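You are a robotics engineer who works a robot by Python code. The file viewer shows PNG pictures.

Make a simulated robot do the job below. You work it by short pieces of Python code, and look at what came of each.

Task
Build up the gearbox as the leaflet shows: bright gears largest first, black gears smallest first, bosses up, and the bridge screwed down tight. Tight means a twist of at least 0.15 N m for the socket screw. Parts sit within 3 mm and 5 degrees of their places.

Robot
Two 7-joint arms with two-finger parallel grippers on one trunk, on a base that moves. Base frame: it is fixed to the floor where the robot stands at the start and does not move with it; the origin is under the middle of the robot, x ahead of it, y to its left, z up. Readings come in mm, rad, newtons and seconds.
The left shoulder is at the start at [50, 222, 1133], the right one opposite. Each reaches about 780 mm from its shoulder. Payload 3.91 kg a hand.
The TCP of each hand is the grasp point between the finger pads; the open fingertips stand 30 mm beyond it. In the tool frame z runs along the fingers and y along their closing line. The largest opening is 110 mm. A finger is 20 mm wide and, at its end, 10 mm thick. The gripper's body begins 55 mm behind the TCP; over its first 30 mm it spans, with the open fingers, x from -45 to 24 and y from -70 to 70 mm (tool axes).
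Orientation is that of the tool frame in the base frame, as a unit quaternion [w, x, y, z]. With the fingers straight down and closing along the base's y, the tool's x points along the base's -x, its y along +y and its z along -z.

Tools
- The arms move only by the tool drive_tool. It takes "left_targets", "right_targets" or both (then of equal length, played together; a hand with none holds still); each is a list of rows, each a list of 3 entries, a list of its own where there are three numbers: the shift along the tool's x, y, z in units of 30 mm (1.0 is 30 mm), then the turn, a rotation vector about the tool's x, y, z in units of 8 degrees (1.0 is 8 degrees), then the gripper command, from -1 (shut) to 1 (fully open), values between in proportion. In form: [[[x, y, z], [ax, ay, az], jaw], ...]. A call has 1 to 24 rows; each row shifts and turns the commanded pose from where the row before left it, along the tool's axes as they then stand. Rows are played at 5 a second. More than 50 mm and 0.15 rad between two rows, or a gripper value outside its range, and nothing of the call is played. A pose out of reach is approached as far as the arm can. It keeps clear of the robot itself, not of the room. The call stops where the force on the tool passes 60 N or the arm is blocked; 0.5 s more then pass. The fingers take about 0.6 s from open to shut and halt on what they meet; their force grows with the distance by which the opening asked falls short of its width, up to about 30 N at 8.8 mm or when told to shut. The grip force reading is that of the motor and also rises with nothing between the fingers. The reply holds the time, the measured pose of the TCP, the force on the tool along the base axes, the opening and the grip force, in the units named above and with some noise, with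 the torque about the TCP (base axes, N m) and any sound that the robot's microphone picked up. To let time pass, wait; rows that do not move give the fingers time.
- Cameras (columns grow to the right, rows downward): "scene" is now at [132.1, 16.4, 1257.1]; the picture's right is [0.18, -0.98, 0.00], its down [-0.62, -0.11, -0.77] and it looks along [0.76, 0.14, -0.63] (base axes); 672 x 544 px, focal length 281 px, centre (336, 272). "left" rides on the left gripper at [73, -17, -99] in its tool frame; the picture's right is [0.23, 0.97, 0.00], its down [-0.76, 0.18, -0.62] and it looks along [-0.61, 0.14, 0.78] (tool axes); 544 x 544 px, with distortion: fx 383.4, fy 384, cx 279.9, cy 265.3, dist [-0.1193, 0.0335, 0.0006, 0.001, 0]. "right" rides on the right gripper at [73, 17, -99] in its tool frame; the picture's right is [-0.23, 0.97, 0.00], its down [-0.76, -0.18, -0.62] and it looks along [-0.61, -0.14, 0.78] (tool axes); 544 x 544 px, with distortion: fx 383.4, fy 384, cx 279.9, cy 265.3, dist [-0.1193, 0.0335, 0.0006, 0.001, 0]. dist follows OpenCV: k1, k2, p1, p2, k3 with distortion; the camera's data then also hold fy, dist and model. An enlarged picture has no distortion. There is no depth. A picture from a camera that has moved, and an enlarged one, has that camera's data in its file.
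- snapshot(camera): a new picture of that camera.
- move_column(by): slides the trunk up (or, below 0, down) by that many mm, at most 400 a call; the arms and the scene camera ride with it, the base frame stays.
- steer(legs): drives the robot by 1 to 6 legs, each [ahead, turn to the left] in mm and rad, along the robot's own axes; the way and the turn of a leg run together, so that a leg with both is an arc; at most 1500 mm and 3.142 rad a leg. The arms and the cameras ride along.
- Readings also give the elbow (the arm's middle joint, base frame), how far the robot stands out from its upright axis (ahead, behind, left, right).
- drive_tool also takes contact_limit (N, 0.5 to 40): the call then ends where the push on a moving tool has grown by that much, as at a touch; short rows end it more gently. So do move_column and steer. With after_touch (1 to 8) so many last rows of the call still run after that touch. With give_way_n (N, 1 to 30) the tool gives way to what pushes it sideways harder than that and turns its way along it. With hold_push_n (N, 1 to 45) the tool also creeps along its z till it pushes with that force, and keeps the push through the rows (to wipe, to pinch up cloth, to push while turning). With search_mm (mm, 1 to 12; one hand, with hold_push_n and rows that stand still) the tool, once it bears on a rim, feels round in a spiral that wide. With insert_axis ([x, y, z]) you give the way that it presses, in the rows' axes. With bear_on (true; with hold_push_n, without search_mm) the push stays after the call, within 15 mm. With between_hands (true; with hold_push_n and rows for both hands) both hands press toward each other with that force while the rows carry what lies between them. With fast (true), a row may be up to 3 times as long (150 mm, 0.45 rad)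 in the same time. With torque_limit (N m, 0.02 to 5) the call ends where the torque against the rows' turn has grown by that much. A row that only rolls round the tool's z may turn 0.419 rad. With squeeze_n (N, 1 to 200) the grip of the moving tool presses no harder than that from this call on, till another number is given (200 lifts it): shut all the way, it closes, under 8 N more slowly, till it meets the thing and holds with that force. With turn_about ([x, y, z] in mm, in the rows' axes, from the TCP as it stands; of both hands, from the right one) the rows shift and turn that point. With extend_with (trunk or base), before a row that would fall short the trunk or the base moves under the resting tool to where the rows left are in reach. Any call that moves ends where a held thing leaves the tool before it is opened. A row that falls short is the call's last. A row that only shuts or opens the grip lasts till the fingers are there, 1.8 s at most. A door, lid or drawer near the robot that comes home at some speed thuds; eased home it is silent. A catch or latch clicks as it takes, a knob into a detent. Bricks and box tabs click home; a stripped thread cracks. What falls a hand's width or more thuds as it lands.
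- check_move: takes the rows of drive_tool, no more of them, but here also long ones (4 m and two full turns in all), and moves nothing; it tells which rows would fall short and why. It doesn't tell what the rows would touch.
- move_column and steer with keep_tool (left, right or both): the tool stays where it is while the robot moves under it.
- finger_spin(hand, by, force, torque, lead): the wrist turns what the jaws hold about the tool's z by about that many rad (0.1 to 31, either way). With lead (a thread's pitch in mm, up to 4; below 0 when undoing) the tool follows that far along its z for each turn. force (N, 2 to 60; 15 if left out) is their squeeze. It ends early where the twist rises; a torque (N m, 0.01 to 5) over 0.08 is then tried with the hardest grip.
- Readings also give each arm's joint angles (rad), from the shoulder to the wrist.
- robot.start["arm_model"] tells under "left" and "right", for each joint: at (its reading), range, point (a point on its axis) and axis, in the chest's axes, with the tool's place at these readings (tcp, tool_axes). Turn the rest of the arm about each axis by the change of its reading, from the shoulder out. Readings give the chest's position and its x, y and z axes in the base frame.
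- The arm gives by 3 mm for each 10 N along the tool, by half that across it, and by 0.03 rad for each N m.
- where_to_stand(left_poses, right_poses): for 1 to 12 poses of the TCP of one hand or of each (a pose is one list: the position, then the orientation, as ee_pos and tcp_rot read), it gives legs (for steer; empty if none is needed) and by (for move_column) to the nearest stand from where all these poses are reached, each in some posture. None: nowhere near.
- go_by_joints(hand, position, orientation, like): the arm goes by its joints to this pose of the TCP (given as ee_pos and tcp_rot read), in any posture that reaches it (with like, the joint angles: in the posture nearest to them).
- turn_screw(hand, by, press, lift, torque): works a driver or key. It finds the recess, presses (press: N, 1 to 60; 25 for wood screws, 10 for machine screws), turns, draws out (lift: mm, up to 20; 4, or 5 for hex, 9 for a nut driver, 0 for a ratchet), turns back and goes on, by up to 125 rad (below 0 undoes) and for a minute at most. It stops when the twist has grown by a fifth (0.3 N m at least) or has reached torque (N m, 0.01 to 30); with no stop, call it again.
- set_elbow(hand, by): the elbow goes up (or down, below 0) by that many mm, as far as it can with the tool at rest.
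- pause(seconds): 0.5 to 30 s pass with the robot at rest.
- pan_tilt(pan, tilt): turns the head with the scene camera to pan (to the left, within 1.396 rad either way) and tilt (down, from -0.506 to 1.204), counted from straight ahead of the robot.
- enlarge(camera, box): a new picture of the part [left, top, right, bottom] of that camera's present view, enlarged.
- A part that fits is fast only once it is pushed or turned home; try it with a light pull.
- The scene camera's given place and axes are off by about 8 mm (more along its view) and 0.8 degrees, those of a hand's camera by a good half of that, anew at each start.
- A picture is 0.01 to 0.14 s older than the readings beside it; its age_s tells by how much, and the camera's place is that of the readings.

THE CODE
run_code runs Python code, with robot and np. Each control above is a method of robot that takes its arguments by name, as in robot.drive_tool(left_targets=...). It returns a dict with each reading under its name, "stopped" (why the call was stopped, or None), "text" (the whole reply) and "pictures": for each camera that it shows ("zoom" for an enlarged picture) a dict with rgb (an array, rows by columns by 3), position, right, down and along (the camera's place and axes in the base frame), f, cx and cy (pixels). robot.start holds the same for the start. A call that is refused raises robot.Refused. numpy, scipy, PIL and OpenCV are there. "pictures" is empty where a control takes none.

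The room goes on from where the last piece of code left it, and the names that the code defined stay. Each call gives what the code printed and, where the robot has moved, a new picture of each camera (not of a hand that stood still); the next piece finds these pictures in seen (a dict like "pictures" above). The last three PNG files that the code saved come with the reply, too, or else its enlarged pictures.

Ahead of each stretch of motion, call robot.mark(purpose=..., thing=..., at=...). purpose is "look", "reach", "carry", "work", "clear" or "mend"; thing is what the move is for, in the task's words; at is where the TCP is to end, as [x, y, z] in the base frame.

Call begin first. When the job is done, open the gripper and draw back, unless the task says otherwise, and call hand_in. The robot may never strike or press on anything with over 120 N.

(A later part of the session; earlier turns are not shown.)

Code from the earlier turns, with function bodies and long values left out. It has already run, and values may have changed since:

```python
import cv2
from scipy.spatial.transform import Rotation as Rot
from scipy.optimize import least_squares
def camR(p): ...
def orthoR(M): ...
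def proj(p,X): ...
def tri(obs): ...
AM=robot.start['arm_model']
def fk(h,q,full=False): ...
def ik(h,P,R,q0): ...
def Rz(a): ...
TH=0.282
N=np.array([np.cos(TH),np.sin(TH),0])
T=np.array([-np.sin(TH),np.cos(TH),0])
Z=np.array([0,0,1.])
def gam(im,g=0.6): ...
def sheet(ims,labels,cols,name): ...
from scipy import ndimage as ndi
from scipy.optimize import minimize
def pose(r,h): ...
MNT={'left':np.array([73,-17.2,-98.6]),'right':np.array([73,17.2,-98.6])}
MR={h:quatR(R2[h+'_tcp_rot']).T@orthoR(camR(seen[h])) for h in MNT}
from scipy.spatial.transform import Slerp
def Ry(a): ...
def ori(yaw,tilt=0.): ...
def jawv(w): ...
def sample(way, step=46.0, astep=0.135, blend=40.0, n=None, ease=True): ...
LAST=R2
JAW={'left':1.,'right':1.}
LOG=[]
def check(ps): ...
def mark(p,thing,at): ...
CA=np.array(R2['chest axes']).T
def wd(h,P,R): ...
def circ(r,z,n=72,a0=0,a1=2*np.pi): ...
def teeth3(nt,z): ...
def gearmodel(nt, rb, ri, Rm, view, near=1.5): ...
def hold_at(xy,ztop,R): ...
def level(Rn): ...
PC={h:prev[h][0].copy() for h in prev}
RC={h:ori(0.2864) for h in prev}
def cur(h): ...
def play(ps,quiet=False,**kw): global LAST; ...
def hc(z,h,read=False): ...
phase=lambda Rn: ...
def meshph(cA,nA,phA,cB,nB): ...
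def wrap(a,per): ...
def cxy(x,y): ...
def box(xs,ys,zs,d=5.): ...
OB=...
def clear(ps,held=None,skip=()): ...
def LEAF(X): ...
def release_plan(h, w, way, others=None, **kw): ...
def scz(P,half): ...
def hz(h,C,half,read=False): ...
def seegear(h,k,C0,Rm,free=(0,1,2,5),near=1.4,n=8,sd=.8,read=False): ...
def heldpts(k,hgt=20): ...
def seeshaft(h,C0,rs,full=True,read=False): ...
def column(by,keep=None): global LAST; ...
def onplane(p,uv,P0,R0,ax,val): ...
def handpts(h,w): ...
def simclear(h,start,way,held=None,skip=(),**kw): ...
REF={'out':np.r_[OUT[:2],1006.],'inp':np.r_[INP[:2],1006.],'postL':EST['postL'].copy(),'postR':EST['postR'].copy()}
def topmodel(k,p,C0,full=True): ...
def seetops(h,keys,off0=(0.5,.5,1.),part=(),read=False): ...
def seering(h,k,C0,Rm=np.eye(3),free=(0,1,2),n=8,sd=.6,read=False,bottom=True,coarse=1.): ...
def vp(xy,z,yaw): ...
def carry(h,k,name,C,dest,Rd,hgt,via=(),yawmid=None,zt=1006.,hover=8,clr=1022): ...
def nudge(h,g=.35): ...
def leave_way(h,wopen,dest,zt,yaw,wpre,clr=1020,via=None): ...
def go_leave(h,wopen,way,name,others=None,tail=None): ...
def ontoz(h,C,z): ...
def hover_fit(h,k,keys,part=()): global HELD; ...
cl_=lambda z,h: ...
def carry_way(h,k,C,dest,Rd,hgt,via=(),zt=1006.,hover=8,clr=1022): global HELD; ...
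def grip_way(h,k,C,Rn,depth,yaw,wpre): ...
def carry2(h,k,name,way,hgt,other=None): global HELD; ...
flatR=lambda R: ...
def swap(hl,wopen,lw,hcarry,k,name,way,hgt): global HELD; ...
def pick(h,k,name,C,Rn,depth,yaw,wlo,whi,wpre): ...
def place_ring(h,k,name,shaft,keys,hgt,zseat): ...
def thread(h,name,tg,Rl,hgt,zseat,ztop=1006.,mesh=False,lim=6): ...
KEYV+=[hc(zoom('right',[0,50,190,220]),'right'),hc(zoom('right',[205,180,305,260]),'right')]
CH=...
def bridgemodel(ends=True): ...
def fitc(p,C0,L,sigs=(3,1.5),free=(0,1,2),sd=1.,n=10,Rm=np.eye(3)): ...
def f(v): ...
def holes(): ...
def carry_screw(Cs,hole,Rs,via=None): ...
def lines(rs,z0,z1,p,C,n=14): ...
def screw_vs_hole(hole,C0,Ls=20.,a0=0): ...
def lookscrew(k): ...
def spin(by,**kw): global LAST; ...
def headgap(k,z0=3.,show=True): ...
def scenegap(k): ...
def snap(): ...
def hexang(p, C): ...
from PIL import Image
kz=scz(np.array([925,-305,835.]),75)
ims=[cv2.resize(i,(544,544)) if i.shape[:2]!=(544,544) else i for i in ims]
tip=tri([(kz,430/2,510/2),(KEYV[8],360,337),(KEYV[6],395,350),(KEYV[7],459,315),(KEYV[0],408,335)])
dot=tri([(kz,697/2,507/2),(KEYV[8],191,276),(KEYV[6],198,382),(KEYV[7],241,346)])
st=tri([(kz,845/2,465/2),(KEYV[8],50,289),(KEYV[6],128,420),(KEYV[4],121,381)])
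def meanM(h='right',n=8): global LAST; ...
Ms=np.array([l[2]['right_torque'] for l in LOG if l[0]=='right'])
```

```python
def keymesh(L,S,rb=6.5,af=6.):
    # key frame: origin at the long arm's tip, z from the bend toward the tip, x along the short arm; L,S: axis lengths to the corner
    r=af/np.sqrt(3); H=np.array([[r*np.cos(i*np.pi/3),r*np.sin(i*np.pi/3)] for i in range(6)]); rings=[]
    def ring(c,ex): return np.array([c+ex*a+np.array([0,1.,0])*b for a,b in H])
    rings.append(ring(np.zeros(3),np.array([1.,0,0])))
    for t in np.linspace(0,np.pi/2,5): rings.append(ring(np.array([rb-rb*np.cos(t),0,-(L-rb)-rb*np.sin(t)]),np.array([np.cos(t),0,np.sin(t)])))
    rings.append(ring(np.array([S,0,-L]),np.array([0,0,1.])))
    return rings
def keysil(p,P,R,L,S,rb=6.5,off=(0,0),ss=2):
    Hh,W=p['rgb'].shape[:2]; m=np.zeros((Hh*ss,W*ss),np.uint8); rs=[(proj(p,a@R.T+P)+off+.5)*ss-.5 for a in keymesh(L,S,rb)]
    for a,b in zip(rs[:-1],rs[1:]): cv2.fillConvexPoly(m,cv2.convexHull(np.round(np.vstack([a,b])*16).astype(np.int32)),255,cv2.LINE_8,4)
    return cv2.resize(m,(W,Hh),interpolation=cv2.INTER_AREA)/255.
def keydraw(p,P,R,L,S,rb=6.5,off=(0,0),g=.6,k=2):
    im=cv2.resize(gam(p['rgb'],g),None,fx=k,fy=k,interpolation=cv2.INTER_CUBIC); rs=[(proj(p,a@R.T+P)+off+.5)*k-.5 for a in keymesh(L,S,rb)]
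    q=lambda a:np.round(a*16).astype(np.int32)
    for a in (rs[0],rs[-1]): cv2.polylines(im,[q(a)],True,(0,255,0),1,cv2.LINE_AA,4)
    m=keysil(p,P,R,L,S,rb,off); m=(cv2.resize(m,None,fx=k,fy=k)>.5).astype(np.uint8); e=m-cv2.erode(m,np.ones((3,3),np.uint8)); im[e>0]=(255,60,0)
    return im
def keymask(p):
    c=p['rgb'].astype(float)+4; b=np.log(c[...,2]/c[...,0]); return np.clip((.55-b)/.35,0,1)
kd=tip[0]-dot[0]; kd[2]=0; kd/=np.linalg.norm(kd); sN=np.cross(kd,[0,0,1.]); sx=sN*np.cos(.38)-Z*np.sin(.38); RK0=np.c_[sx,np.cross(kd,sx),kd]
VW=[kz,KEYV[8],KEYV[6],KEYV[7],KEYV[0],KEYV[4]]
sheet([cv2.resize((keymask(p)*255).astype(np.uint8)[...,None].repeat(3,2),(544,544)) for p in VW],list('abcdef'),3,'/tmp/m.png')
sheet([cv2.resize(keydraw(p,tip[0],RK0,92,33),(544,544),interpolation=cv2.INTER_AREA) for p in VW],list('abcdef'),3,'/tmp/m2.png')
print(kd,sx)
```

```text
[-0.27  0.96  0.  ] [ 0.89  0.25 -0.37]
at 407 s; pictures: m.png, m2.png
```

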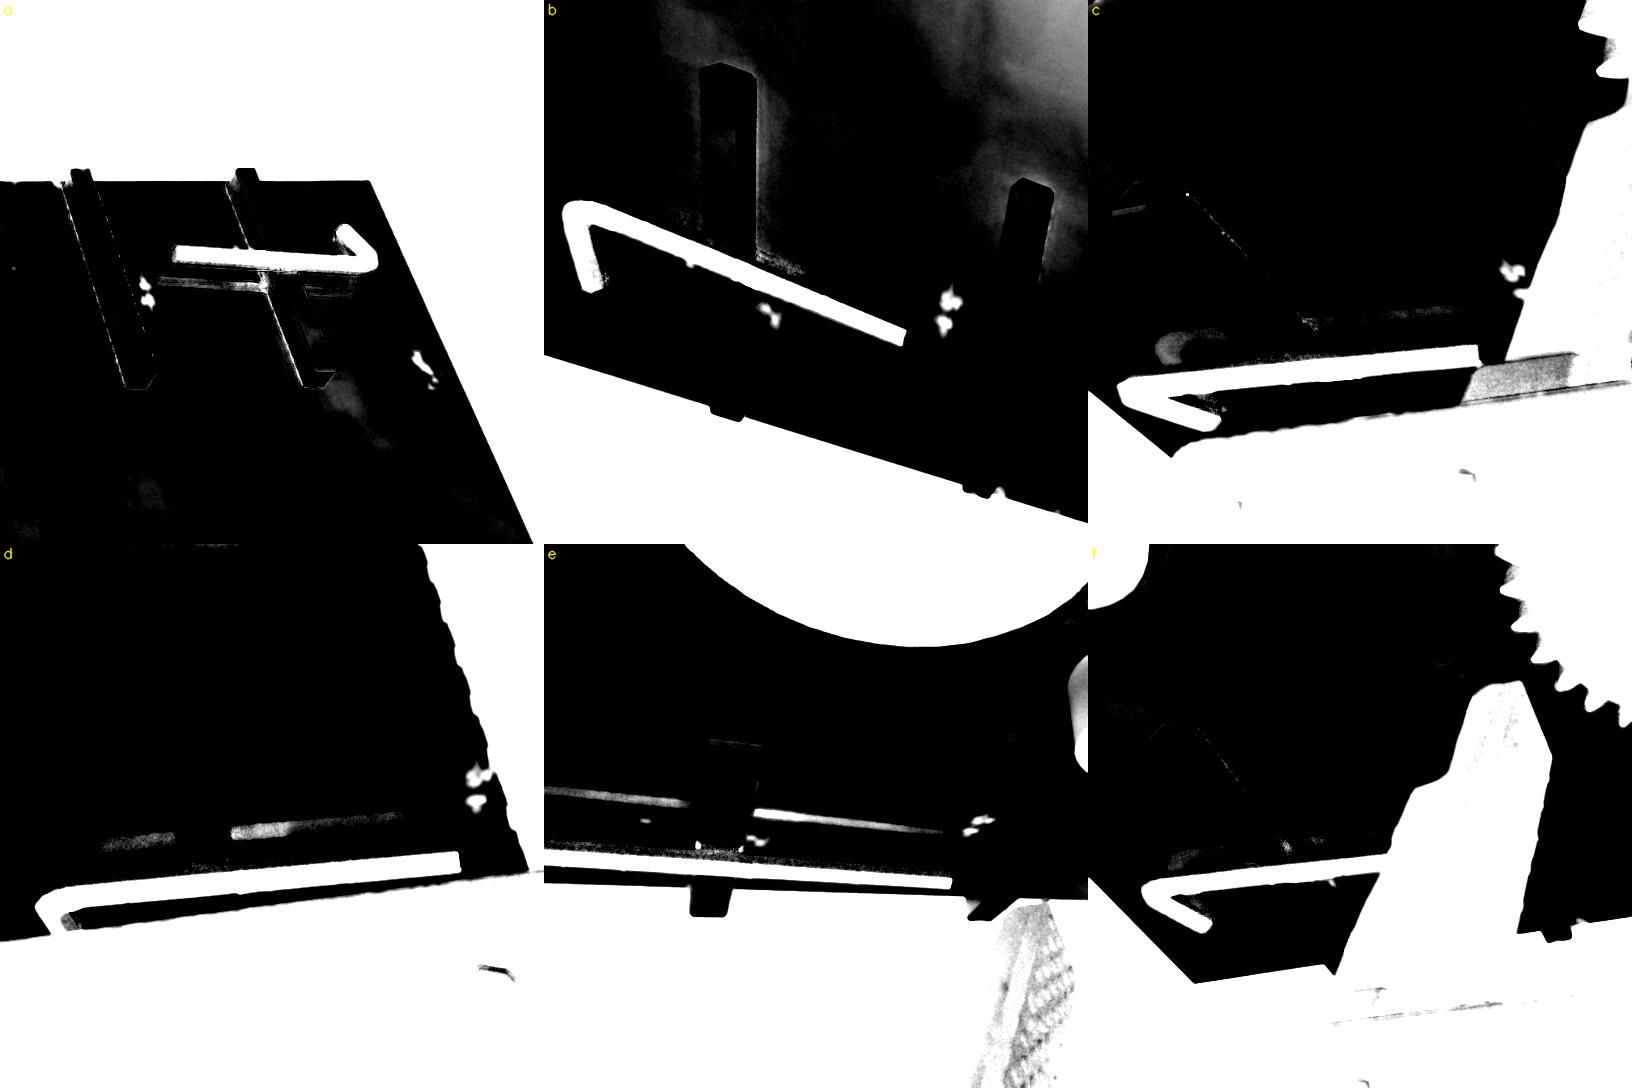

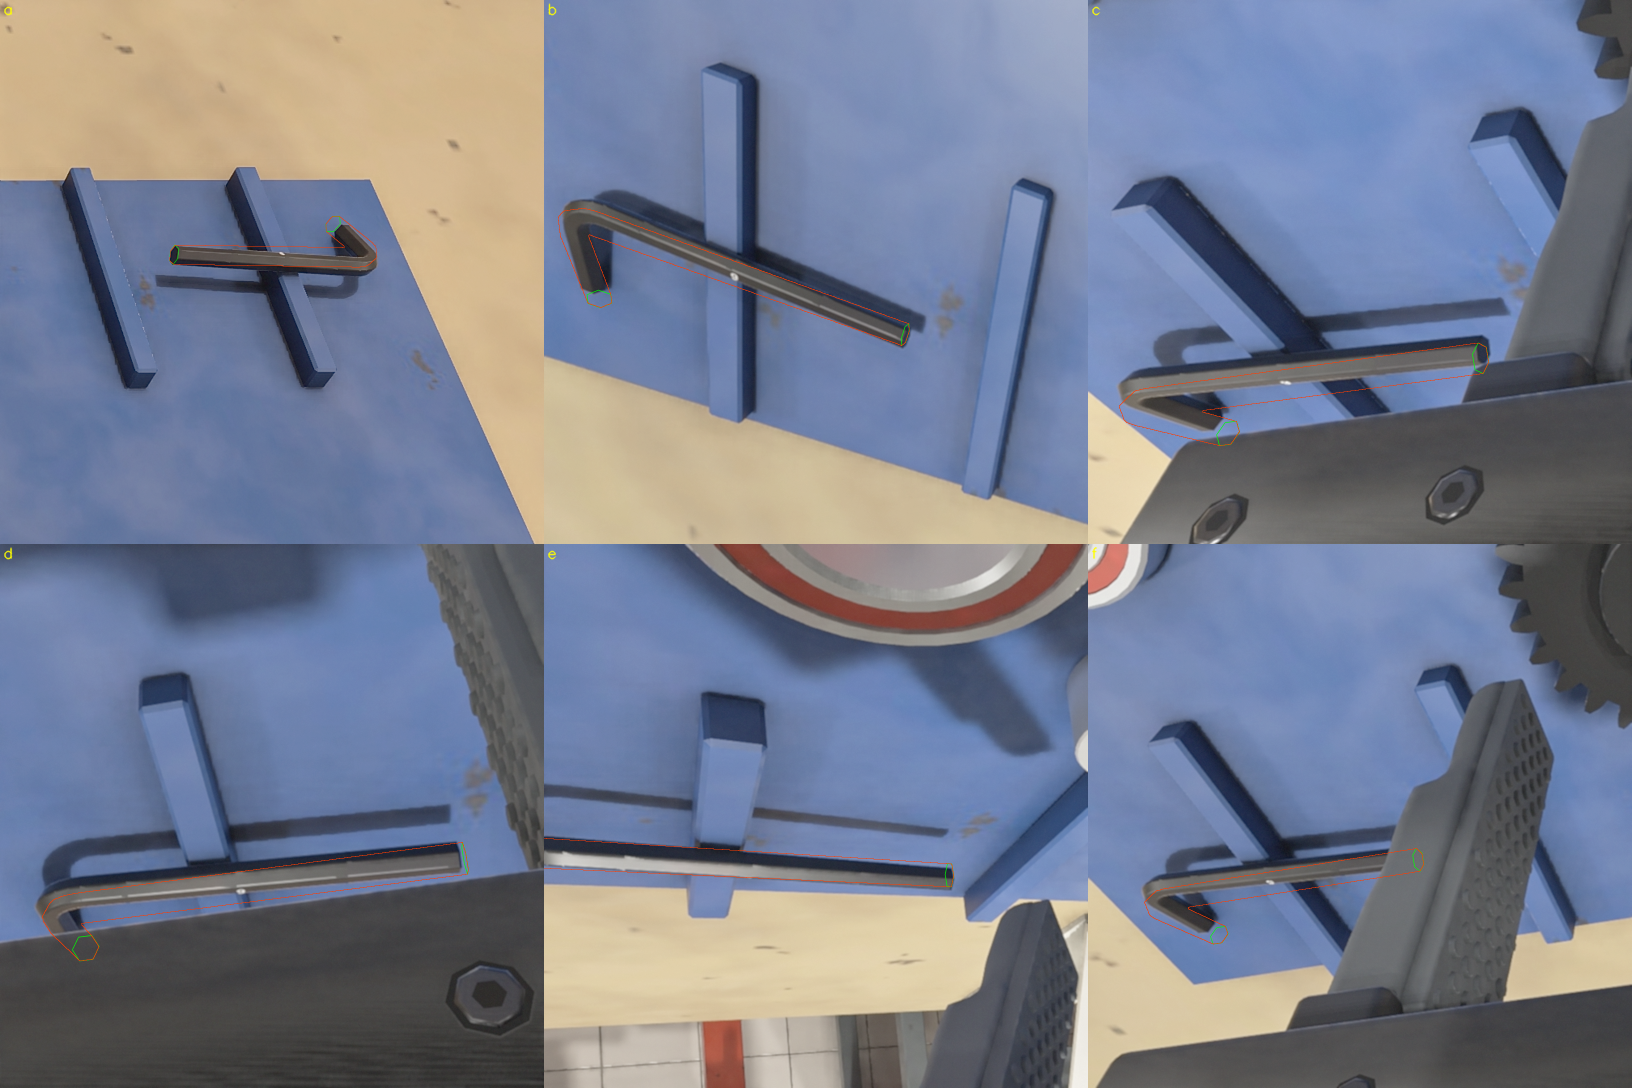

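```python
def keyedges(p,P,R,L,S,rb=6.5,zr=None):
    # silhouette points (px) with outward normals
    rs=[proj(p,a@R.T+P) for a in keymesh(L,S,rb)]; A=[];Nn=[]
    for i,(a,b) in enumerate(zip(rs[:-1],rs[1:])):
        d=b.mean(0)-a.mean(0); d/=np.linalg.norm(d); n=np.array([-d[1],d[0]]); m=40 if i==0 else (12 if i==len(rs)-2 else 2)
        for sg in (1,-1):
            j=np.argmax(sg*((a+b)@n)); f=(np.arange(m)+.5)/m
            A.append(a[j]+(b[j]-a[j])*f[:,None]); Nn.append(np.tile(sg*n,(m,1)))
    for a,b in ((rs[0],rs[1]),(rs[-1],rs[-2])):
        d=a.mean(0)-b.mean(0); d/=np.linalg.norm(d); e=np.roll(a,-1,0)-a; mid=a+e/2; n=np.c_[-e[:,1],e[:,0]]; n/=np.linalg.norm(n,axis=1,keepdims=True)+1e-9; n*=np.sign(((mid-a.mean(0))*n).sum(1))[:,None]
        for j in np.argsort(-(mid-a.mean(0))@d)[:3]:
            for f in (.25,.5,.75): A.append((a[j]+e[j]*f)[None]); Nn.append(n[j][None])
    return np.vstack(A),np.vstack(Nn)
def keyfit(views,P0,R0,L=92.,S=31.,rb=6.5,fitdim=False,offsd=.8,sigs=(5,2.5,1.3),prior=None,masks=None):
    G=[np.log(p['rgb'].astype(np.float32)+10) for p in views]; nv=len(views)
    pxmm=[p['f']/((P0-p['position'])@p['along']) for p in views]
    def un(x):
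        R=R0@Rot.from_rotvec(x[3:6]/[50,50,25]).as_matrix(); c=np.array([0,0,-45.]); P=P0+R0@c-R@c+R0@x[:3]
        return (P,R)+((L+x[6],S+x[7],rb+x[8]) if fitdim else (L,S,rb))
    x=np.zeros(9+2*nv)
    for sg in sigs:
        D=[(np.stack([ndi.gaussian_filter(g[...,c],sg,order=(0,1)) for c in range(3)],-1)*sg,np.stack([ndi.gaussian_filter(g[...,c],sg,order=(1,0)) for c in range(3)],-1)*sg) for g in G]
        def f(x):
            a=un(x); s=0
            for i,p in enumerate(views):
                A,n=keyedges(p,*a); A=A+x[9+2*i:11+2*i]*pxmm[i]; u=A[None,:,0].astype(np.float32); v=A[None,:,1].astype(np.float32)
                g=(cv2.remap(D[i][0],u,v,cv2.INTER_CUBIC)[0]*n[:,:1]+cv2.remap(D[i][1],u,v,cv2.INTER_CUBIC)[0]*n[:,1:])[:,2]
                s-=np.tanh(np.maximum(g,0)*3).mean()
            s+=.004*(x[9:]**2).sum()/offsd**2+(0 if fitdim else (x[6:9]**2).sum())
            if prior is not None: s+=prior(*a[:2])
            return s
        o=minimize(f,x,method='Powell',options=dict(xtol=.02,ftol=1e-4,maxfev=5000,direc=np.eye(len(x))*.5)); x=o.x
    return un(x),[x[9+2*i:11+2*i]*pxmm[i] for i in range(nv)],x[9:].round(2),-o.fun/nv
def keyshow(views,a,offs,name,n=600):
    ims=[]
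    for p,o in zip(views,offs):
        A,_=keyedges(p,*a); A=A+o; im=cv2.resize(gam(p['rgb'],.6),None,fx=2,fy=2,interpolation=cv2.INTER_CUBIC)
        for q in A: cv2.circle(im,tuple(np.round(((q+.5)*2-.5)*16).astype(int).tolist()),20,(0,255,0),-1,cv2.LINE_AA,4)
        c=(A.min(0)+A.max(0)); h=int((A.max(0)-A.min(0)).max()*1.15)
        ims.append(cv2.warpAffine(im,np.array([[n/2/h,0,n/2-c[0]*n/2/h],[0,n/2/h,n/2-c[1]*n/2/h]]),(n,n),flags=cv2.INTER_AREA))
    sheet(ims,[str(i) for i in range(len(ims))],min(3,len(ims)),name)
import time; t0=time.time()
a,offs,om,sc_=keyfit(VW,tip[0],RK0,fitdim=True); print(time.time()-t0)
P_,R_=a[:2]; print(P_,a[2:],om,sc_); print('k in NTZ',np.array([N,T,Z])@R_[:,2],'s',np.array([N,T,Z])@R_[:,0],np.degrees(np.arcsin(R_[2,0])), 'short tip',P_+R_@[a[3],0,-a[2]])
keyshow(VW,a,offs,'/tmp/m2.png',540)
```

```text
139.447363615036
[ 913.2  -260.71  840.26] (np.float64(88.49234079520538), np.float64(30.278314693231753), np.float64(28.8247660461171)) [-0.33 -0.56 -0.82 -2.65  1.45 -1.33 -3.12  0.37  0.69  0.32  0.72 -0.  ] 0.4583741934513308
k in NTZ [0.06 1.   0.  ] s [ 0.94 -0.05 -0.35] -20.408578534442626 short tip [ 960.34 -340.75  829.28]
at 407 s; pictures: m2.png
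```

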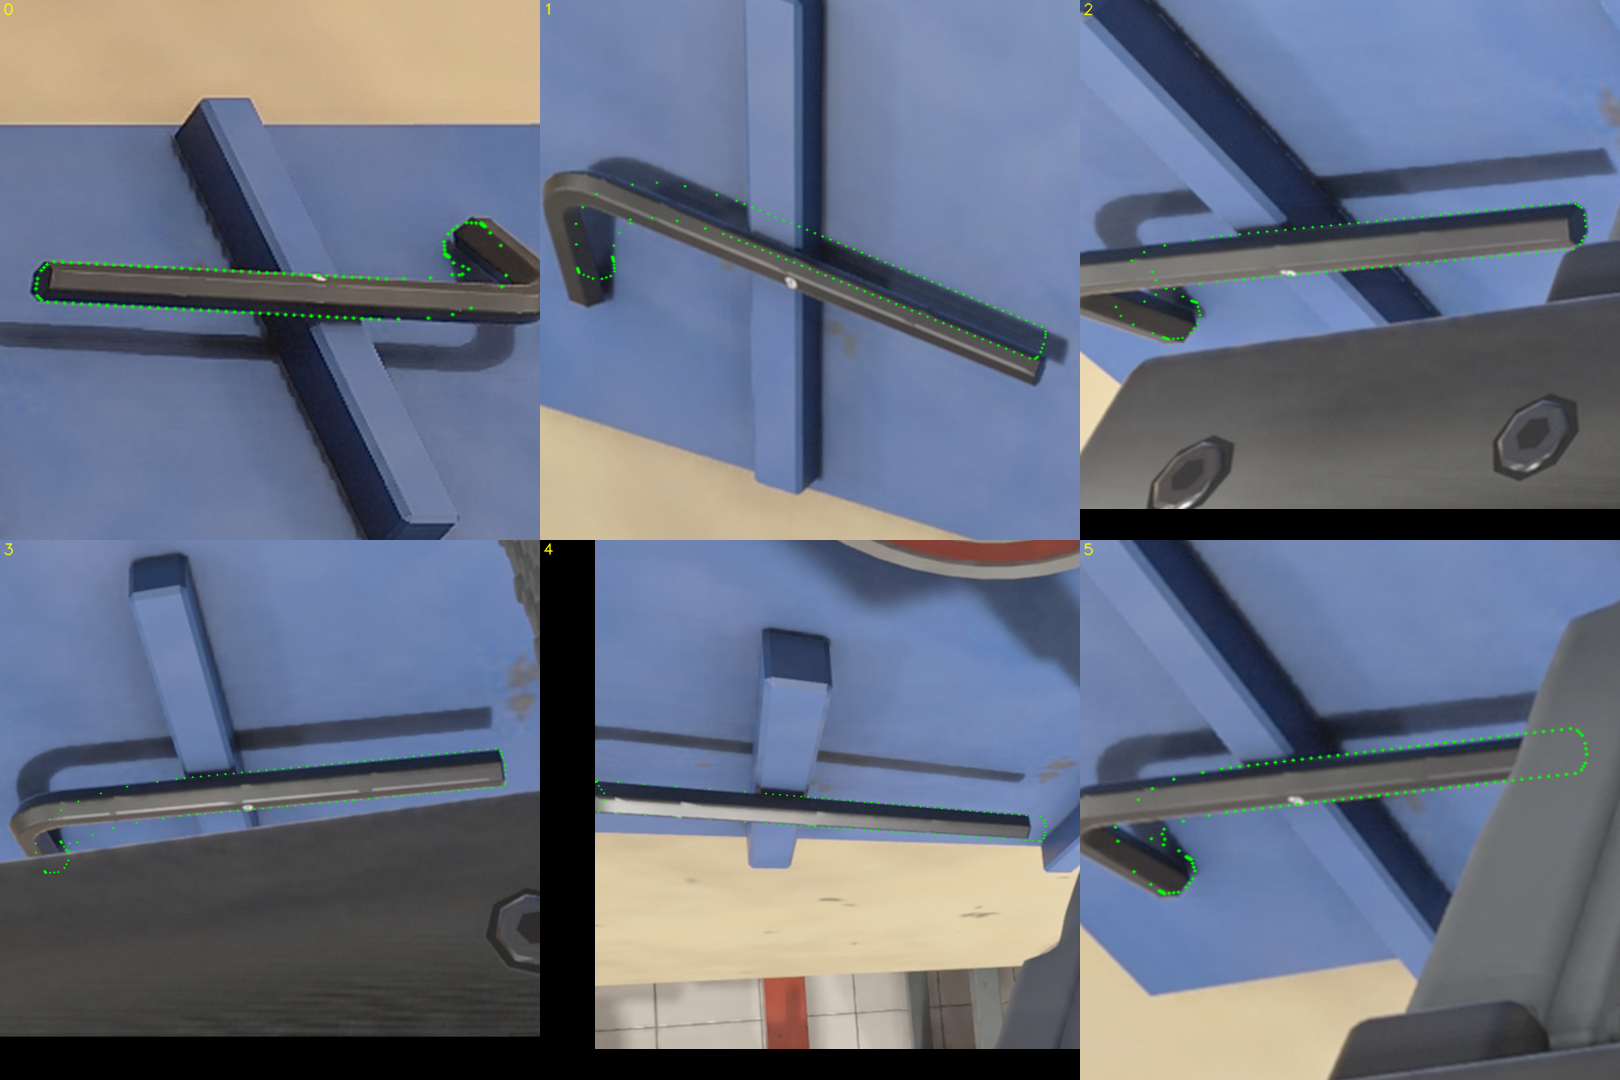

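```python
cor=tri([(kz,463,266.6),(KEYV[8],28.4,203.4),(KEYV[6],32,386.9)]); print(cor,np.linalg.norm(cor[0]-tip[0]),np.linalg.norm(cor[0]-st[0]))
def keytrack(views,P0,R0,L=92.,S=31.,rb=6.5,fitdim=False,offsd=.6,rngs=(2.2,1.5,1.,.7,.5),feat=None,use=None,prior=None,o0=None,absg=False):
    feat=feat or (lambda rgb:np.log(rgb[...,2].astype(np.float32)+10)); G=[ndi.gaussian_filter(feat(p['rgb']),1.) for p in views]; nv=len(views)
    pxmm=[p['f']/((P0-p['position'])@p['along']) for p in views]
    def un(x):
        R=R0@Rot.from_rotvec(x[3:6]/[50,50,25]).as_matrix(); c=np.array([0,0,-45.]); P=P0+R0@c-R@c+R0@x[:3]
        return (P,R)+((L+x[6],S+x[7],rb+x[8]) if fitdim else (L,S,rb))
    x=np.zeros(9+2*nv)
    if o0 is not None: x[9:]=o0
    for rg in rngs:
        obs=[]
        for i,p in enumerate(views):
            A,n=keyedges(p,*un(x)); A=A+x[9+2*i:11+2*i]*pxmm[i]; t=np.arange(-rg*pxmm[i],rg*pxmm[i]+.01,.25)
            X=(A[:,None]+n[:,None]*t[None,:,None]).astype(np.float32); pr=cv2.remap(G[i],X[...,0],X[...,1],cv2.INTER_CUBIC); g=np.gradient(pr,axis=1)*4
            if absg: g=abs(g)
            j=g.argmax(1); w=(g.max(1)>.04)&(j>0)&(j<len(t)-1); Hh,W=G[i].shape; w&=(A[:,0]>2)&(A[:,1]>2)&(A[:,0]<W-2)&(A[:,1]<Hh-2)
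            if use is not None and use[i] is not None: w&=use[i](A)
            obs.append((A+n*t[j][:,None],n,w))
        def f(x):
            a=un(x); r=[]
            for i,p in enumerate(views):
                A,_=keyedges(p,*a); A=A+x[9+2*i:11+2*i]*pxmm[i]; Q,n,w=obs[i]; d=((A-Q)*n).sum(1)/pxmm[i]*w/.25; r.append(np.sign(d)*np.sqrt(2*np.log1p(d*d/2)))
            r+=[x[9:]/offsd*3,x[6:9]*(.3 if fitdim else 10),x[:6]*.05]
            if prior is not None: r.append(prior(*a[:2]))
            return np.concatenate(r)
        o=least_squares(f,x,diff_step=None,max_nfev=8,x_scale=1.); x=o.x
    print('n',[int(o_[2].sum()) for o_ in obs],'cost',round(o.cost,1),'offs',x[9:].round(2))
    return un(x),[x[9+2*i:11+2*i]*pxmm[i] for i in range(nv)]
def keyshow(views,a,offs,name,n=600):
    ims=[]
    for p,o in zip(views,offs):
        A,_=keyedges(p,*a); A=A+o; c=(A.min(0)+A.max(0))/2; k=n/((A.max(0)-A.min(0)).max()*1.15); M=np.array([[k,0,n/2-c[0]*k],[0,k,n/2-c[1]*k]])
        im=cv2.warpAffine(gam(p['rgb'],.6),M,(n,n),flags=cv2.INTER_CUBIC)
        for q in A@M[:,:2].T+M[:,2]: cv2.circle(im,tuple(np.round(q*16).astype(int).tolist()),12,(0,255,0),-1,cv2.LINE_AA,4)
        ims.append(im)
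    sheet(ims,[str(i) for i in range(len(ims))],min(3,len(ims)),name)
kd=tip[0]-cor[0]; L0=np.linalg.norm(kd); kd/=L0; sx=st[0]-cor[0]; sx-=kd*(sx@kd); S0=np.linalg.norm(sx); sx/=S0; RK0=np.c_[sx,np.cross(kd,sx),kd]
t0=time.time(); a,offs=keytrack(VW[:5],tip[0],RK0,L0,S0,fitdim=True); print(time.time()-t0)
P_,R_=a[:2]; print(P_,a[2:]); print('k in NTZ',np.array([N,T,Z])@R_[:,2],'s',np.array([N,T,Z])@R_[:,0],np.degrees(np.arcsin(R_[2,0])), 'short tip',P_+R_@[a[3],0,-a[2]])
keyshow(VW[:5],a,offs,'/tmp/m2.png',540)
```

```text
(array([ 939.63, -350.49,  835.1 ]), [0.8, 0.9, 0.7]) 92.20449624656374 33.865974317290004
n [99, 82, 111, 102, 44] cost 128.1 offs [ 0.7  -0.43  0.51  0.4  -0.3  -0.84  0.19  0.31  0.02 -0.25]
14.274696826934814
[ 919.82 -261.61  834.72] (np.float64(92.71917604026856), np.float64(35.876698916203416), np.float64(12.852506694243111))
k in NTZ [ 0.08  1.   -0.01] s [ 0.91 -0.08 -0.4 ] -23.76760616360349 short tip [ 970.76 -345.92  821.27]
at 407 s; pictures: m2.png
```

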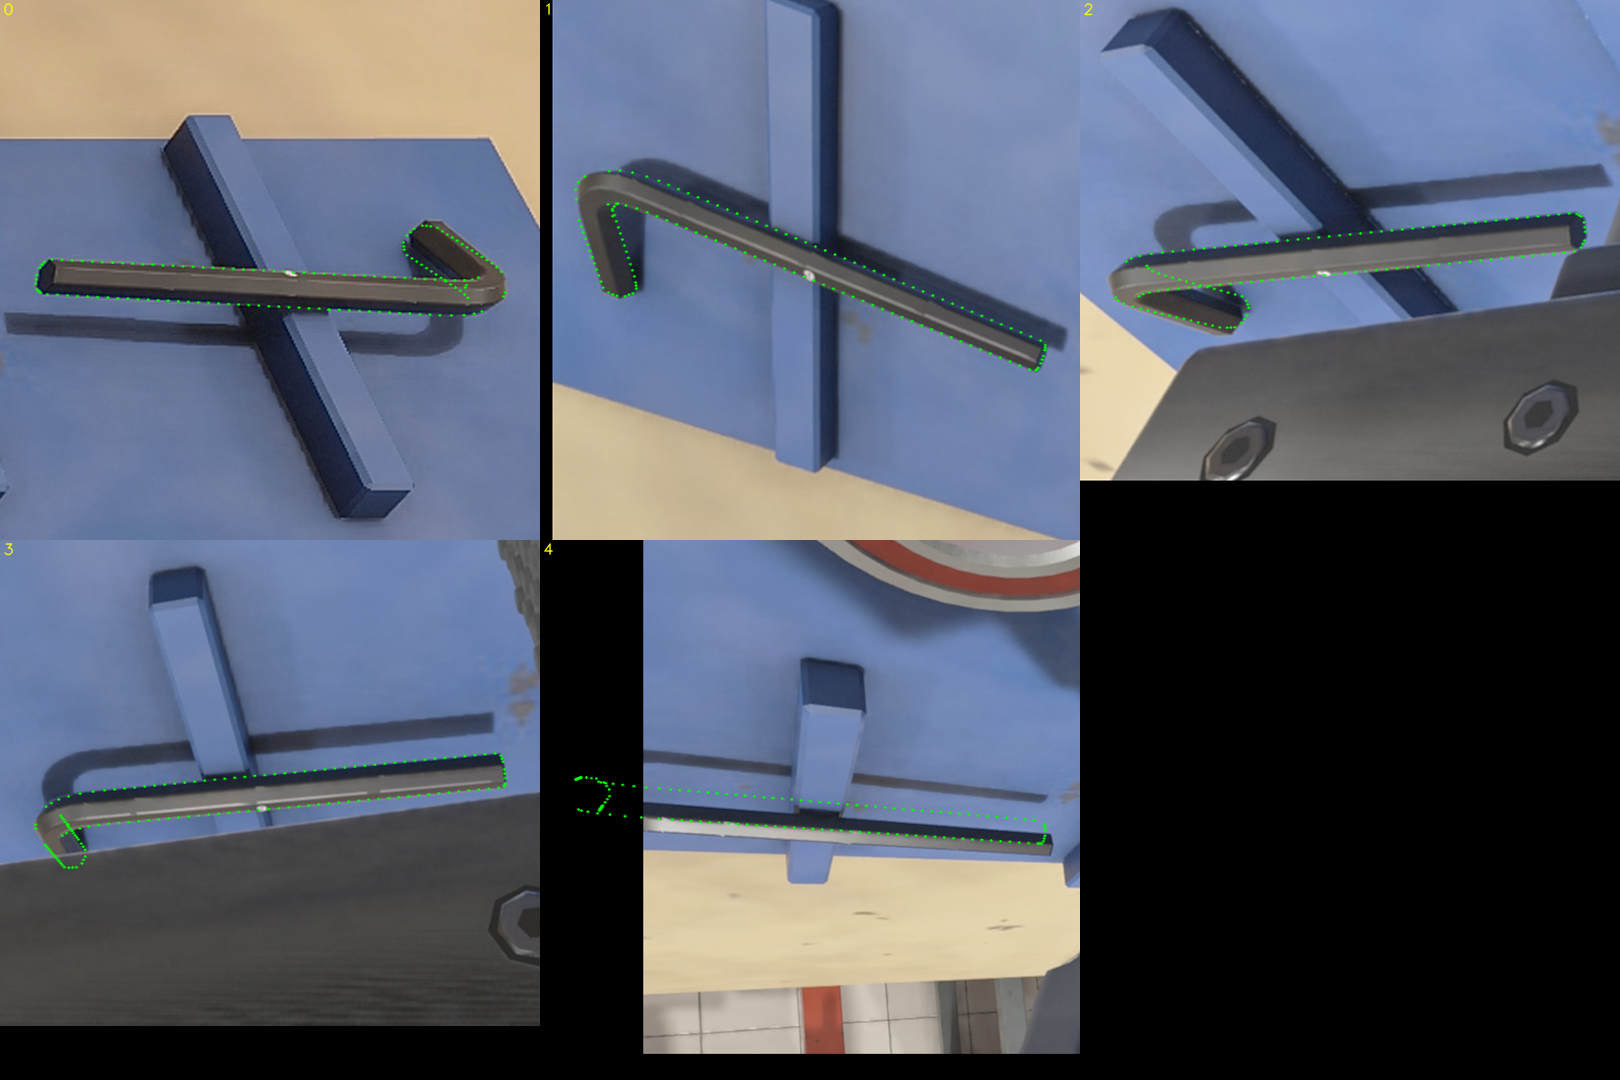

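```python
KL,KS,KRB=91.5,33.,9.
kd=T+.05*N; kd/=np.linalg.norm(kd); sN=np.cross(kd,Z); rl=np.radians(21); sx=sN*np.cos(rl)-Z*np.sin(rl); RK=np.c_[sx,np.cross(kd,sx),kd]; PK=np.array([917.6,-261.1,837.3])
def pick_pose(PK,RK,d=24.,zin=22.):
    k=RK[:,2]; s=RK[:,0]; z=Rot.from_rotvec(k*np.radians(60)).apply(s); z=z if z[2]<-.8 else Rot.from_rotvec(-k*np.radians(60)).apply(s)
    R=np.c_[k,np.cross(z,k),z]; return PK-k*d-z*zin,R
Pp,Rp=pick_pose(PK,RK); print(Pp,np.array([N,T,Z])@Rp)
KinR=(Rp.T@(PK-Pp),Rp.T@RK); print(KinR)
print(CH,CA,LAST['chest position']); print(AM['right']['range'],AM['left']['range'])
```

```text
[ 919.77 -285.25  859.03] [[ 0.05  0.99  0.16]
 [ 1.   -0.05 -0.01]
 [ 0.    0.16 -0.99]]
(array([24.,  0., 22.]), array([[-0.  , -0.  ,  1.  ],
       [ 0.87, -0.5 ,  0.  ],
       [ 0.5 ,  0.87, -0.  ]]))
[ 255.6  -40.5 1153. ] [[ 0.96 -0.28  0.  ]
 [ 0.28  0.96  0.  ]
 [ 0.    0.    1.  ]] [255.8, -40.3, 1176.1]
[[-1.15192, 2.96706], [-0.40143, 2.56563], [-2.56563, 2.56563], [0.03491, 2.51327], [-2.86234, 2.86234], [-2.00713, 2.00713], [-3.00197, 3.00197]] [[-1.15192, 2.96706], [-0.40143, 2.56563], [-2.56563, 2.56563], [0.03491, 2.51327], [-2.86234, 2.86234], [-2.00713, 2.00713], [-3.00197, 3.00197]]
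at 407 s; pictures: none, as the robot has not moved
```

```python
CH=np.array(LAST['chest position']); CA=np.array(LAST['chest axes']).T
def ikw(h,P,R,q0,dz=0.): return ik(h,CA.T@(P-CH-[0,0,dz]),CA.T@R,np.array(q0))
def follow(h,way,q0,dz=0.,every=4,start=None):
    ps=sample([start or cur(h)]+way); q=np.array(q0); out=[]
    for i,(P,R,j) in enumerate(ps):
        q,e=ikw(h,P,R,q,dz); out.append((q,e))
    Q=np.array([o[0] for o in out]); print(h,len(ps),'rows maxerr',round(max(o[1] for o in out),1),'min',Q.min(0).round(2),'max',Q.max(0).round(2),'end',Q[-1].round(2)); return q
qR=np.array(LAST['right_joint angles']); qL=np.array(LAST['left_joint angles'])
print(fk('right',qR)[0],CA.T@(PC['right']-CH))
Ppre=Pp-Rp[:,2]*45
q1=follow('right',[(PC['right']+[0,0,30],RC['right'],-.5),(Ppre+[-60,40,130],Rp,-.5),(Ppre,Rp,-.5),(Pp,Rp,-.5)],qR); print(wd('right',Pp,Rp))
def handover(Ktip,al,be=0.):
    # al: slope of the key below level (90 = upright); be: turn about the vertical
    k=Rz(be)@(-T*np.cos(al)-Z*np.sin(al)); z=Rz(be)@(T*np.sin(al)-Z*np.cos(al)); Rr=np.c_[k,np.cross(z,k),z]
    Pr=Ktip-Rr@KinR[0]; RKk=Rr@KinR[1]; Rl=RKk; Pl=Ktip-k*(KL+3-8); return (Pr,Rr),(Pl,Rl)
for dz in (0,60):
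  for al in (50,70,90):
    for be in (0,-.4):
        Kt=np.r_[cxy(350,-110),1060.]; (Pr,Rr),(Pl,Rl)=handover(Kt,np.radians(al),be); print('dz',dz,'al',al,'be',be,'wd',wd('right',Pr-[0,0,dz],Rr).round(),wd('left',Pl-[0,0,dz],Rl).round())
        Rmid=ori(TH+.2,0); follow('right',[(Pp+[-30,0,90],Rp,-1),((Pp+Pr)/2+[0,-40,90],Rmid,-1),(Pr,Rr,-1)],q1,dz,start=(Pp,Rp,-1))
        follow('left',[(Pl-Rl[:,2]*70,Rl,0),(Pl,Rl,0)],qL,dz)
```

```text
[ 356.25   71.52 -141.08] [ 355.96   70.71 -142.83]
right 17 rows maxerr 0.0 min [ 1.24  0.04 -1.42  0.92  1.42 -1.75  1.72] max [ 1.63  1.03 -1.36  1.87  1.64 -1.2   2.57] end [ 1.24  0.82 -1.42  0.92  1.43 -1.2   1.72]
542.5877483693345
dz 0 al 50 be 0 wd 304.0 351.0
right 28 rows maxerr 0.0 min [ 1.27  0.87 -1.42  1.01  1.42 -1.79 -0.61] max [ 1.59  1.2  -1.09  2.19  2.07 -1.07  1.83] end [ 1.28  1.14 -1.09  2.19  2.07 -1.07 -0.61]
left 11 rows maxerr 0.0 min [ 1.68  0.51 -1.68  1.99 -1.51  1.01 -2.45] max [ 1.81  1.16 -1.35  2.09 -1.12  1.51 -2.17] end [ 1.75  0.51 -1.43  1.99 -1.28  1.01 -2.17]
dz 0 al 50 be -0.4 wd 246.0 418.0
right 26 rows maxerr 0.0 min [ 1.27  0.87 -1.42  1.01  1.42 -1.8   0.  ] max [ 1.59  1.25 -1.17  2.41  1.69 -0.88  1.83] end [ 1.36  1.24 -1.17  2.41  1.67 -0.88  0.  ]
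left 11 rows maxerr 0.0 min [ 1.66  0.4  -1.68  1.65 -1.5   1.24 -2.82] max [ 1.74  1.15 -1.32  1.98 -0.95  1.51 -2.48] end [ 1.66  0.4  -1.37  1.69 -1.03  1.24 -2.78]
dz 0 al 70 be 0 wd 310.0 409.0
right 29 rows maxerr 0.0 min [ 1.08  0.87 -1.42  1.01  1.42 -1.79 -1.11] max [ 1.58  1.37 -1.1   2.18  2.47 -0.82  1.83] end [ 1.08  1.28 -1.1   2.17  2.47 -0.82 -1.11]
left 12 rows maxerr 0.0 min [ 1.68  0.22 -1.69  1.7  -1.52  1.37 -2.43] max [ 1.97  1.15 -1.36  2.05 -1.11  1.55 -2.11] end [ 1.89  0.22 -1.44  1.74 -1.22  1.37 -2.11]
dz 0 al 70 be -0.4 wd 235.0 441.0
right 27 rows maxerr 0.0 min [ 1.21  0.87 -1.42  1.02  1.42 -1.79 -0.5 ] max [ 1.58  1.47 -1.22  2.46  1.95 -0.37  1.83] end [ 1.21  1.46 -1.29  2.46  1.95 -0.37 -0.5 ]
left 12 rows maxerr 0.0 min [ 1.68  0.17 -1.69  1.51 -1.52  1.47 -2.64] max [ 1.91  1.14 -1.35  2.01 -1.06  1.6  -2.43] end [ 1.83  0.17 -1.4   1.58 -1.13  1.47 -2.61]
dz 0 al 90 be 0 wd 328.0 476.0
right 31 rows maxerr 0.0 min [ 0.6   0.87 -1.42  1.01  1.42 -1.78 -1.59] max [ 1.58  1.48 -0.8   2.16  2.84 -0.7   1.83] end [ 0.6   1.25 -0.8   2.09  2.84 -0.83 -1.59]
left 13 rows maxerr 0.0 min [ 1.69 -0.11 -1.69  1.29 -1.53  1.54 -2.42] max [ 2.06  1.14 -1.41  2.03 -1.11  1.8  -2.07] end [ 1.98 -0.1  -1.48  1.39 -1.18  1.69 -2.14]
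dz 0 al 90 be -0.4 wd 249.0 476.0
right 29 rows maxerr 0.0 min [-0.15  0.87 -1.51  1.01  1.42 -1.78 -1.6 ] max [ 1.58  1.6  -0.13  2.42  2.84 -0.22  1.83] end [-0.09  1.31 -0.22  2.4   2.77 -0.32 -1.6 ]
left 13 rows maxerr 0.0 min [ 1.69 -0.12 -1.69  1.29 -1.53  1.54 -2.58] max [ 2.04  1.14 -1.39  2.03 -1.13  1.81 -2.3 ] end [ 1.96 -0.1  -1.45  1.39 -1.2   1.71 -2.53]
dz 60 al 50 be 0 wd 302.0 340.0
right 28 rows maxerr 0.0 min [ 1.17  0.8  -1.43  0.88  1.41 -1.65 -0.72] max [ 1.48  1.23 -1.22  2.2   1.98 -0.94  1.8 ] end [ 1.19  1.16 -1.22  2.2   1.98 -0.94 -0.72]
left 11 rows maxerr 0.0 min [ 1.56  0.52 -1.75  1.97 -1.62  0.94 -2.44] max [ 1.69  1.15 -1.42  2.13 -1.26  1.37 -2.16] end [ 1.63  0.52 -1.5   2.04 -1.44  0.94 -2.16]
dz 60 al 50 be -0.4 wd 244.0 408.0
right 26 rows maxerr 0.0 min [ 1.17  0.8  -1.43  0.88  1.41 -1.66 -0.03] max [ 1.49  1.27 -1.31  2.42  1.56 -0.74  1.8 ] end [ 1.25  1.26 -1.32  2.42  1.49 -0.74 -0.03]
left 11 rows maxerr 0.0 min [ 1.55  0.42 -1.75  1.72 -1.61  1.15 -2.86] max [ 1.63  1.14 -1.38  1.99 -1.04  1.37 -2.47] end [ 1.55  0.42 -1.43  1.74 -1.12  1.15 -2.82]
dz 60 al 70 be 0 wd 320.0 392.0
right 29 rows maxerr 0.0 min [ 0.96  0.8  -1.43  0.88  1.41 -1.65 -1.3 ] max [ 1.47  1.37 -1.18  2.16  2.46 -0.75  1.8 ] end [ 0.96  1.27 -1.18  2.13  2.46 -0.76 -1.3 ]
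left 12 rows maxerr 0.0 min [ 1.57  0.23 -1.76  1.81 -1.63  1.29 -2.43] max [ 1.85  1.13 -1.41  2.08 -1.24  1.43 -2.07] end [ 1.77  0.23 -1.5   1.82 -1.36  1.29 -2.07]
dz 60 al 70 be -0.4 wd 247.0 425.0
right 27 rows maxerr 0.0 min [ 1.04  0.8  -1.43  0.88  1.41 -1.65 -0.73] max [ 1.48  1.46 -1.33  2.41  1.96 -0.24  1.8 ] end [ 1.04  1.42 -1.37  2.41  1.96 -0.24 -0.73]
left 12 rows maxerr 0.0 min [ 1.57  0.19 -1.75  1.62 -1.63  1.38 -2.62] max [ 1.8   1.13 -1.4   2.02 -1.16  1.5  -2.43] end [ 1.72  0.19 -1.47  1.66 -1.25  1.38 -2.59]
dz 60 al 90 be 0 wd 350.0 459.0
right 31 rows maxerr 0.0 min [ 0.53  0.8  -1.43  0.88  1.41 -1.63 -1.78] max [ 1.47  1.46 -0.9   2.12  2.84 -0.64  1.8 ] end [ 0.53  1.2  -0.9   2.    2.84 -0.86 -1.78]
left 13 rows maxerr 0.0 min [ 1.57 -0.09 -1.76  1.42 -1.64  1.4  -2.41] max [ 1.93  1.12 -1.45  2.05 -1.22  1.71 -2.04] end [ 1.85 -0.08 -1.53  1.48 -1.29  1.61 -2.09]
dz 60 al 90 be -0.4 wd 277.0 459.0
right 29 rows maxerr 0.0 min [-0.11  0.8  -1.47  0.88  1.41 -1.64 -1.85] max [ 1.47  1.56 -0.37  2.36  2.84 -0.18  1.8 ] end [-0.11  1.21 -0.37  2.29  2.81 -0.38 -1.85]
left 13 rows maxerr 0.0 min [ 1.57 -0.09 -1.76  1.42 -1.64  1.4  -2.51] max [ 1.92  1.12 -1.43  2.05 -1.23  1.72 -2.28] end [ 1.84 -0.08 -1.51  1.48 -1.31  1.63 -2.49]
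at 407 s; pictures: none, as the robot has not moved
```

```python
OB['headL']=(REF['postL'][0],REF['postL'][1],6.5,1010.5)
P0,R0,_=cur('right'); jw=jawv(32)
Ppre=Pp-Rp[:,2]*42
Rm=Slerp([0,1],Rot.from_matrix([R0,Rp]))(.7).as_matrix()
way=[(P0+[4,-6,42],R0,jw),(np.r_[cxy(520,-300),1050.],Rm,jw),(Ppre-Rp[:,2]*50,Rp,jw),(Ppre,Rp,jw)]
ps,cl=release_plan('right',32,way,blend=[25,120,30]); print(len(ps['right']),cl); print(check(ps))
JAW_=JAW['right']; JAW['right']=jw; print(clear({'right':ps['right'][2:]},skip=('headL','postL','br0','br1'))); JAW['right']=JAW_
print(np.array([p[0] for p in ps['right']]).round())
```

```text
18 {'right': [(('finger', 'br1'), 5.4), (('finger', 'br2'), 5.4), (('finger', 'br0'), 5.5), (('finger', 'headL'), 8.4), (('finger', 'br3'), 11.3)]}
every row is in reach
{'right': [(('finger', 'br2'), 10.6), (('finger', 'br3'), 12.1), (('finger', 'br4'), 20.4), (('finger', 'ringL'), 28.6), (('finger', 'out'), 31.1)]}
[[ 577.  128. 1033.]
 [ 579.  125. 1052.]
 [ 590.  112. 1073.]
 [ 617.   80. 1072.]
 [ 644.   48. 1069.]
 [ 672.   16. 1066.]
 [ 700.  -17. 1064.]
 [ 727.  -49. 1061.]
 [ 755.  -81. 1058.]
 [ 785. -117. 1054.]
 [ 813. -152. 1046.]
 [ 837. -183. 1034.]
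 [ 857. -211. 1019.]
 [ 873. -235.  999.]
 [ 890. -264.  973.]
 [ 906. -286.  942.]
 [ 911. -287.  913.]
 [ 913. -287.  901.]]
at 407 s; pictures: scene
```

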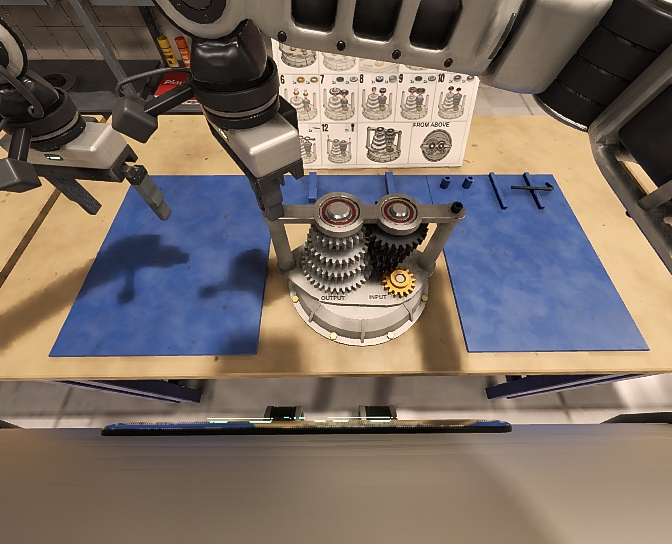

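```python
mark('reach','hex key',Ppre); r=play(ps)
snap(); nudge('right')
hk=hz('right',PK-RK[:,2]*42+RK[:,0]*8,62); 
try: sk=scz(PK-RK[:,2]*42,75)
except Exception as e: print(e)
keyshow([hk,sk],(PK,RK,KL,KS,KRB),[0,0],'/tmp/a.png',700)
```

```text
right 18 rows t 411.5 pos [ 917.3 -285.4  901.3] err [3.92 1.36 0.79] rot [-0.03  0.25  0.23] F [0.3, 0.0, 0.1] M [-0.03, -0.02, -0.01] w 31.7 0.1 elbow [618.9, -390.7, 1127.7]
at 412 s; pictures: scene, right, a.png
```

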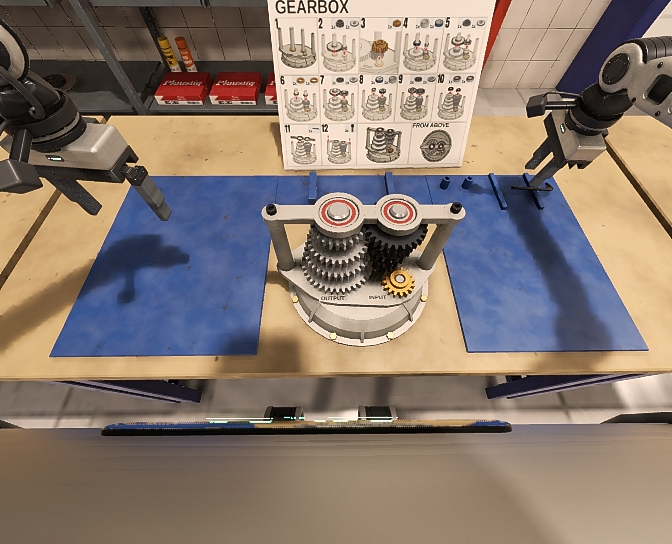

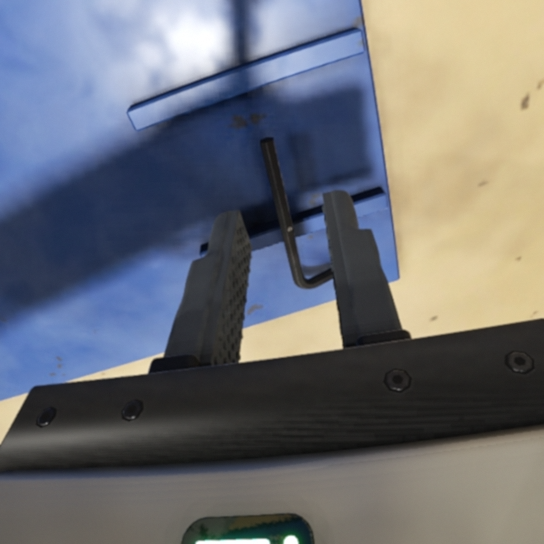

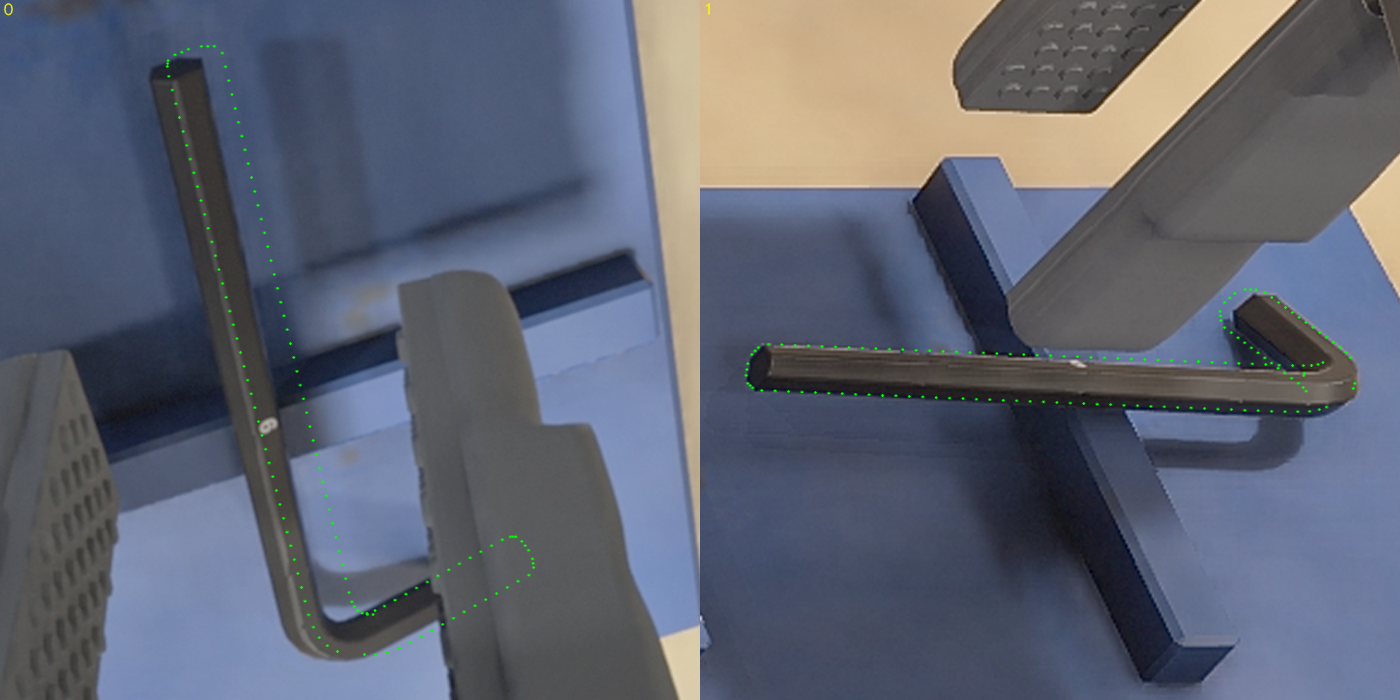

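```python
def campose(h,n=8):
    Ps=[];Rs=[]
    for i in range(n):
        p=robot.snapshot(camera=h)['pictures'][h]; R=orthoR(camR(p)@MR[h].T); Rs.append(R); Ps.append(np.array(p['position'])-R@MNT[h])
    seen[h]=p; Ps=np.array(Ps); R=Rot.from_matrix(Rs).mean().as_matrix()
    print(h,'mean',Ps.mean(0),'sd',Ps.std(0),'vs PC',Ps.mean(0)-PC[h],'rot vs RC',np.degrees(Rot.from_matrix(R@RC[h].T).as_rotvec())); return Ps.mean(0),R
Pm,Rm_=campose('right',4); print(pose(LAST,'right')[0])
```

```text
right mean [ 917.59 -285.61  901.98] sd [0. 0. 0.] vs PC [2.84 0.68 1.19] rot vs RC [ 0.2  -0.04  0.17]
[ 917.3 -285.4  901.3]
at 412 s; pictures: none, as the robot has not moved
```

```python
PC['right']=(Pm+pose(LAST,'right')[0])/2; RC['right']=Rot.from_rotvec(.5*Rot.from_matrix(Rm_@RC['right'].T).as_rotvec()).as_matrix()@RC['right']
hk=hz('right',PK-RK[:,2]*42+RK[:,0]*4,55)
pr=lambda P,R:np.r_[(P[2]-837.0)*3,R[2,2]*150,(np.degrees(np.arcsin(R[2,0]))+20.5)*1.]
a,offs=keytrack([hk],PK,RK,KL,KS,KRB,offsd=.05,prior=pr); P_,R_=a[:2]
print(P_,P_-PK,'k in NTZ',(np.array([N,T,Z])@R_[:,2]).round(3),np.degrees(np.arcsin(R_[2,0])))
keyshow([hk],a,offs,'/tmp/a.png',900)
```

```text
n [111] cost 24.3 offs [-0. -0.]
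[ 918.31 -261.98  836.72] [ 0.71 -0.88 -0.58] k in NTZ [0.07 1.   0.  ] -20.86650790192732
at 412 s; pictures: a.png
```

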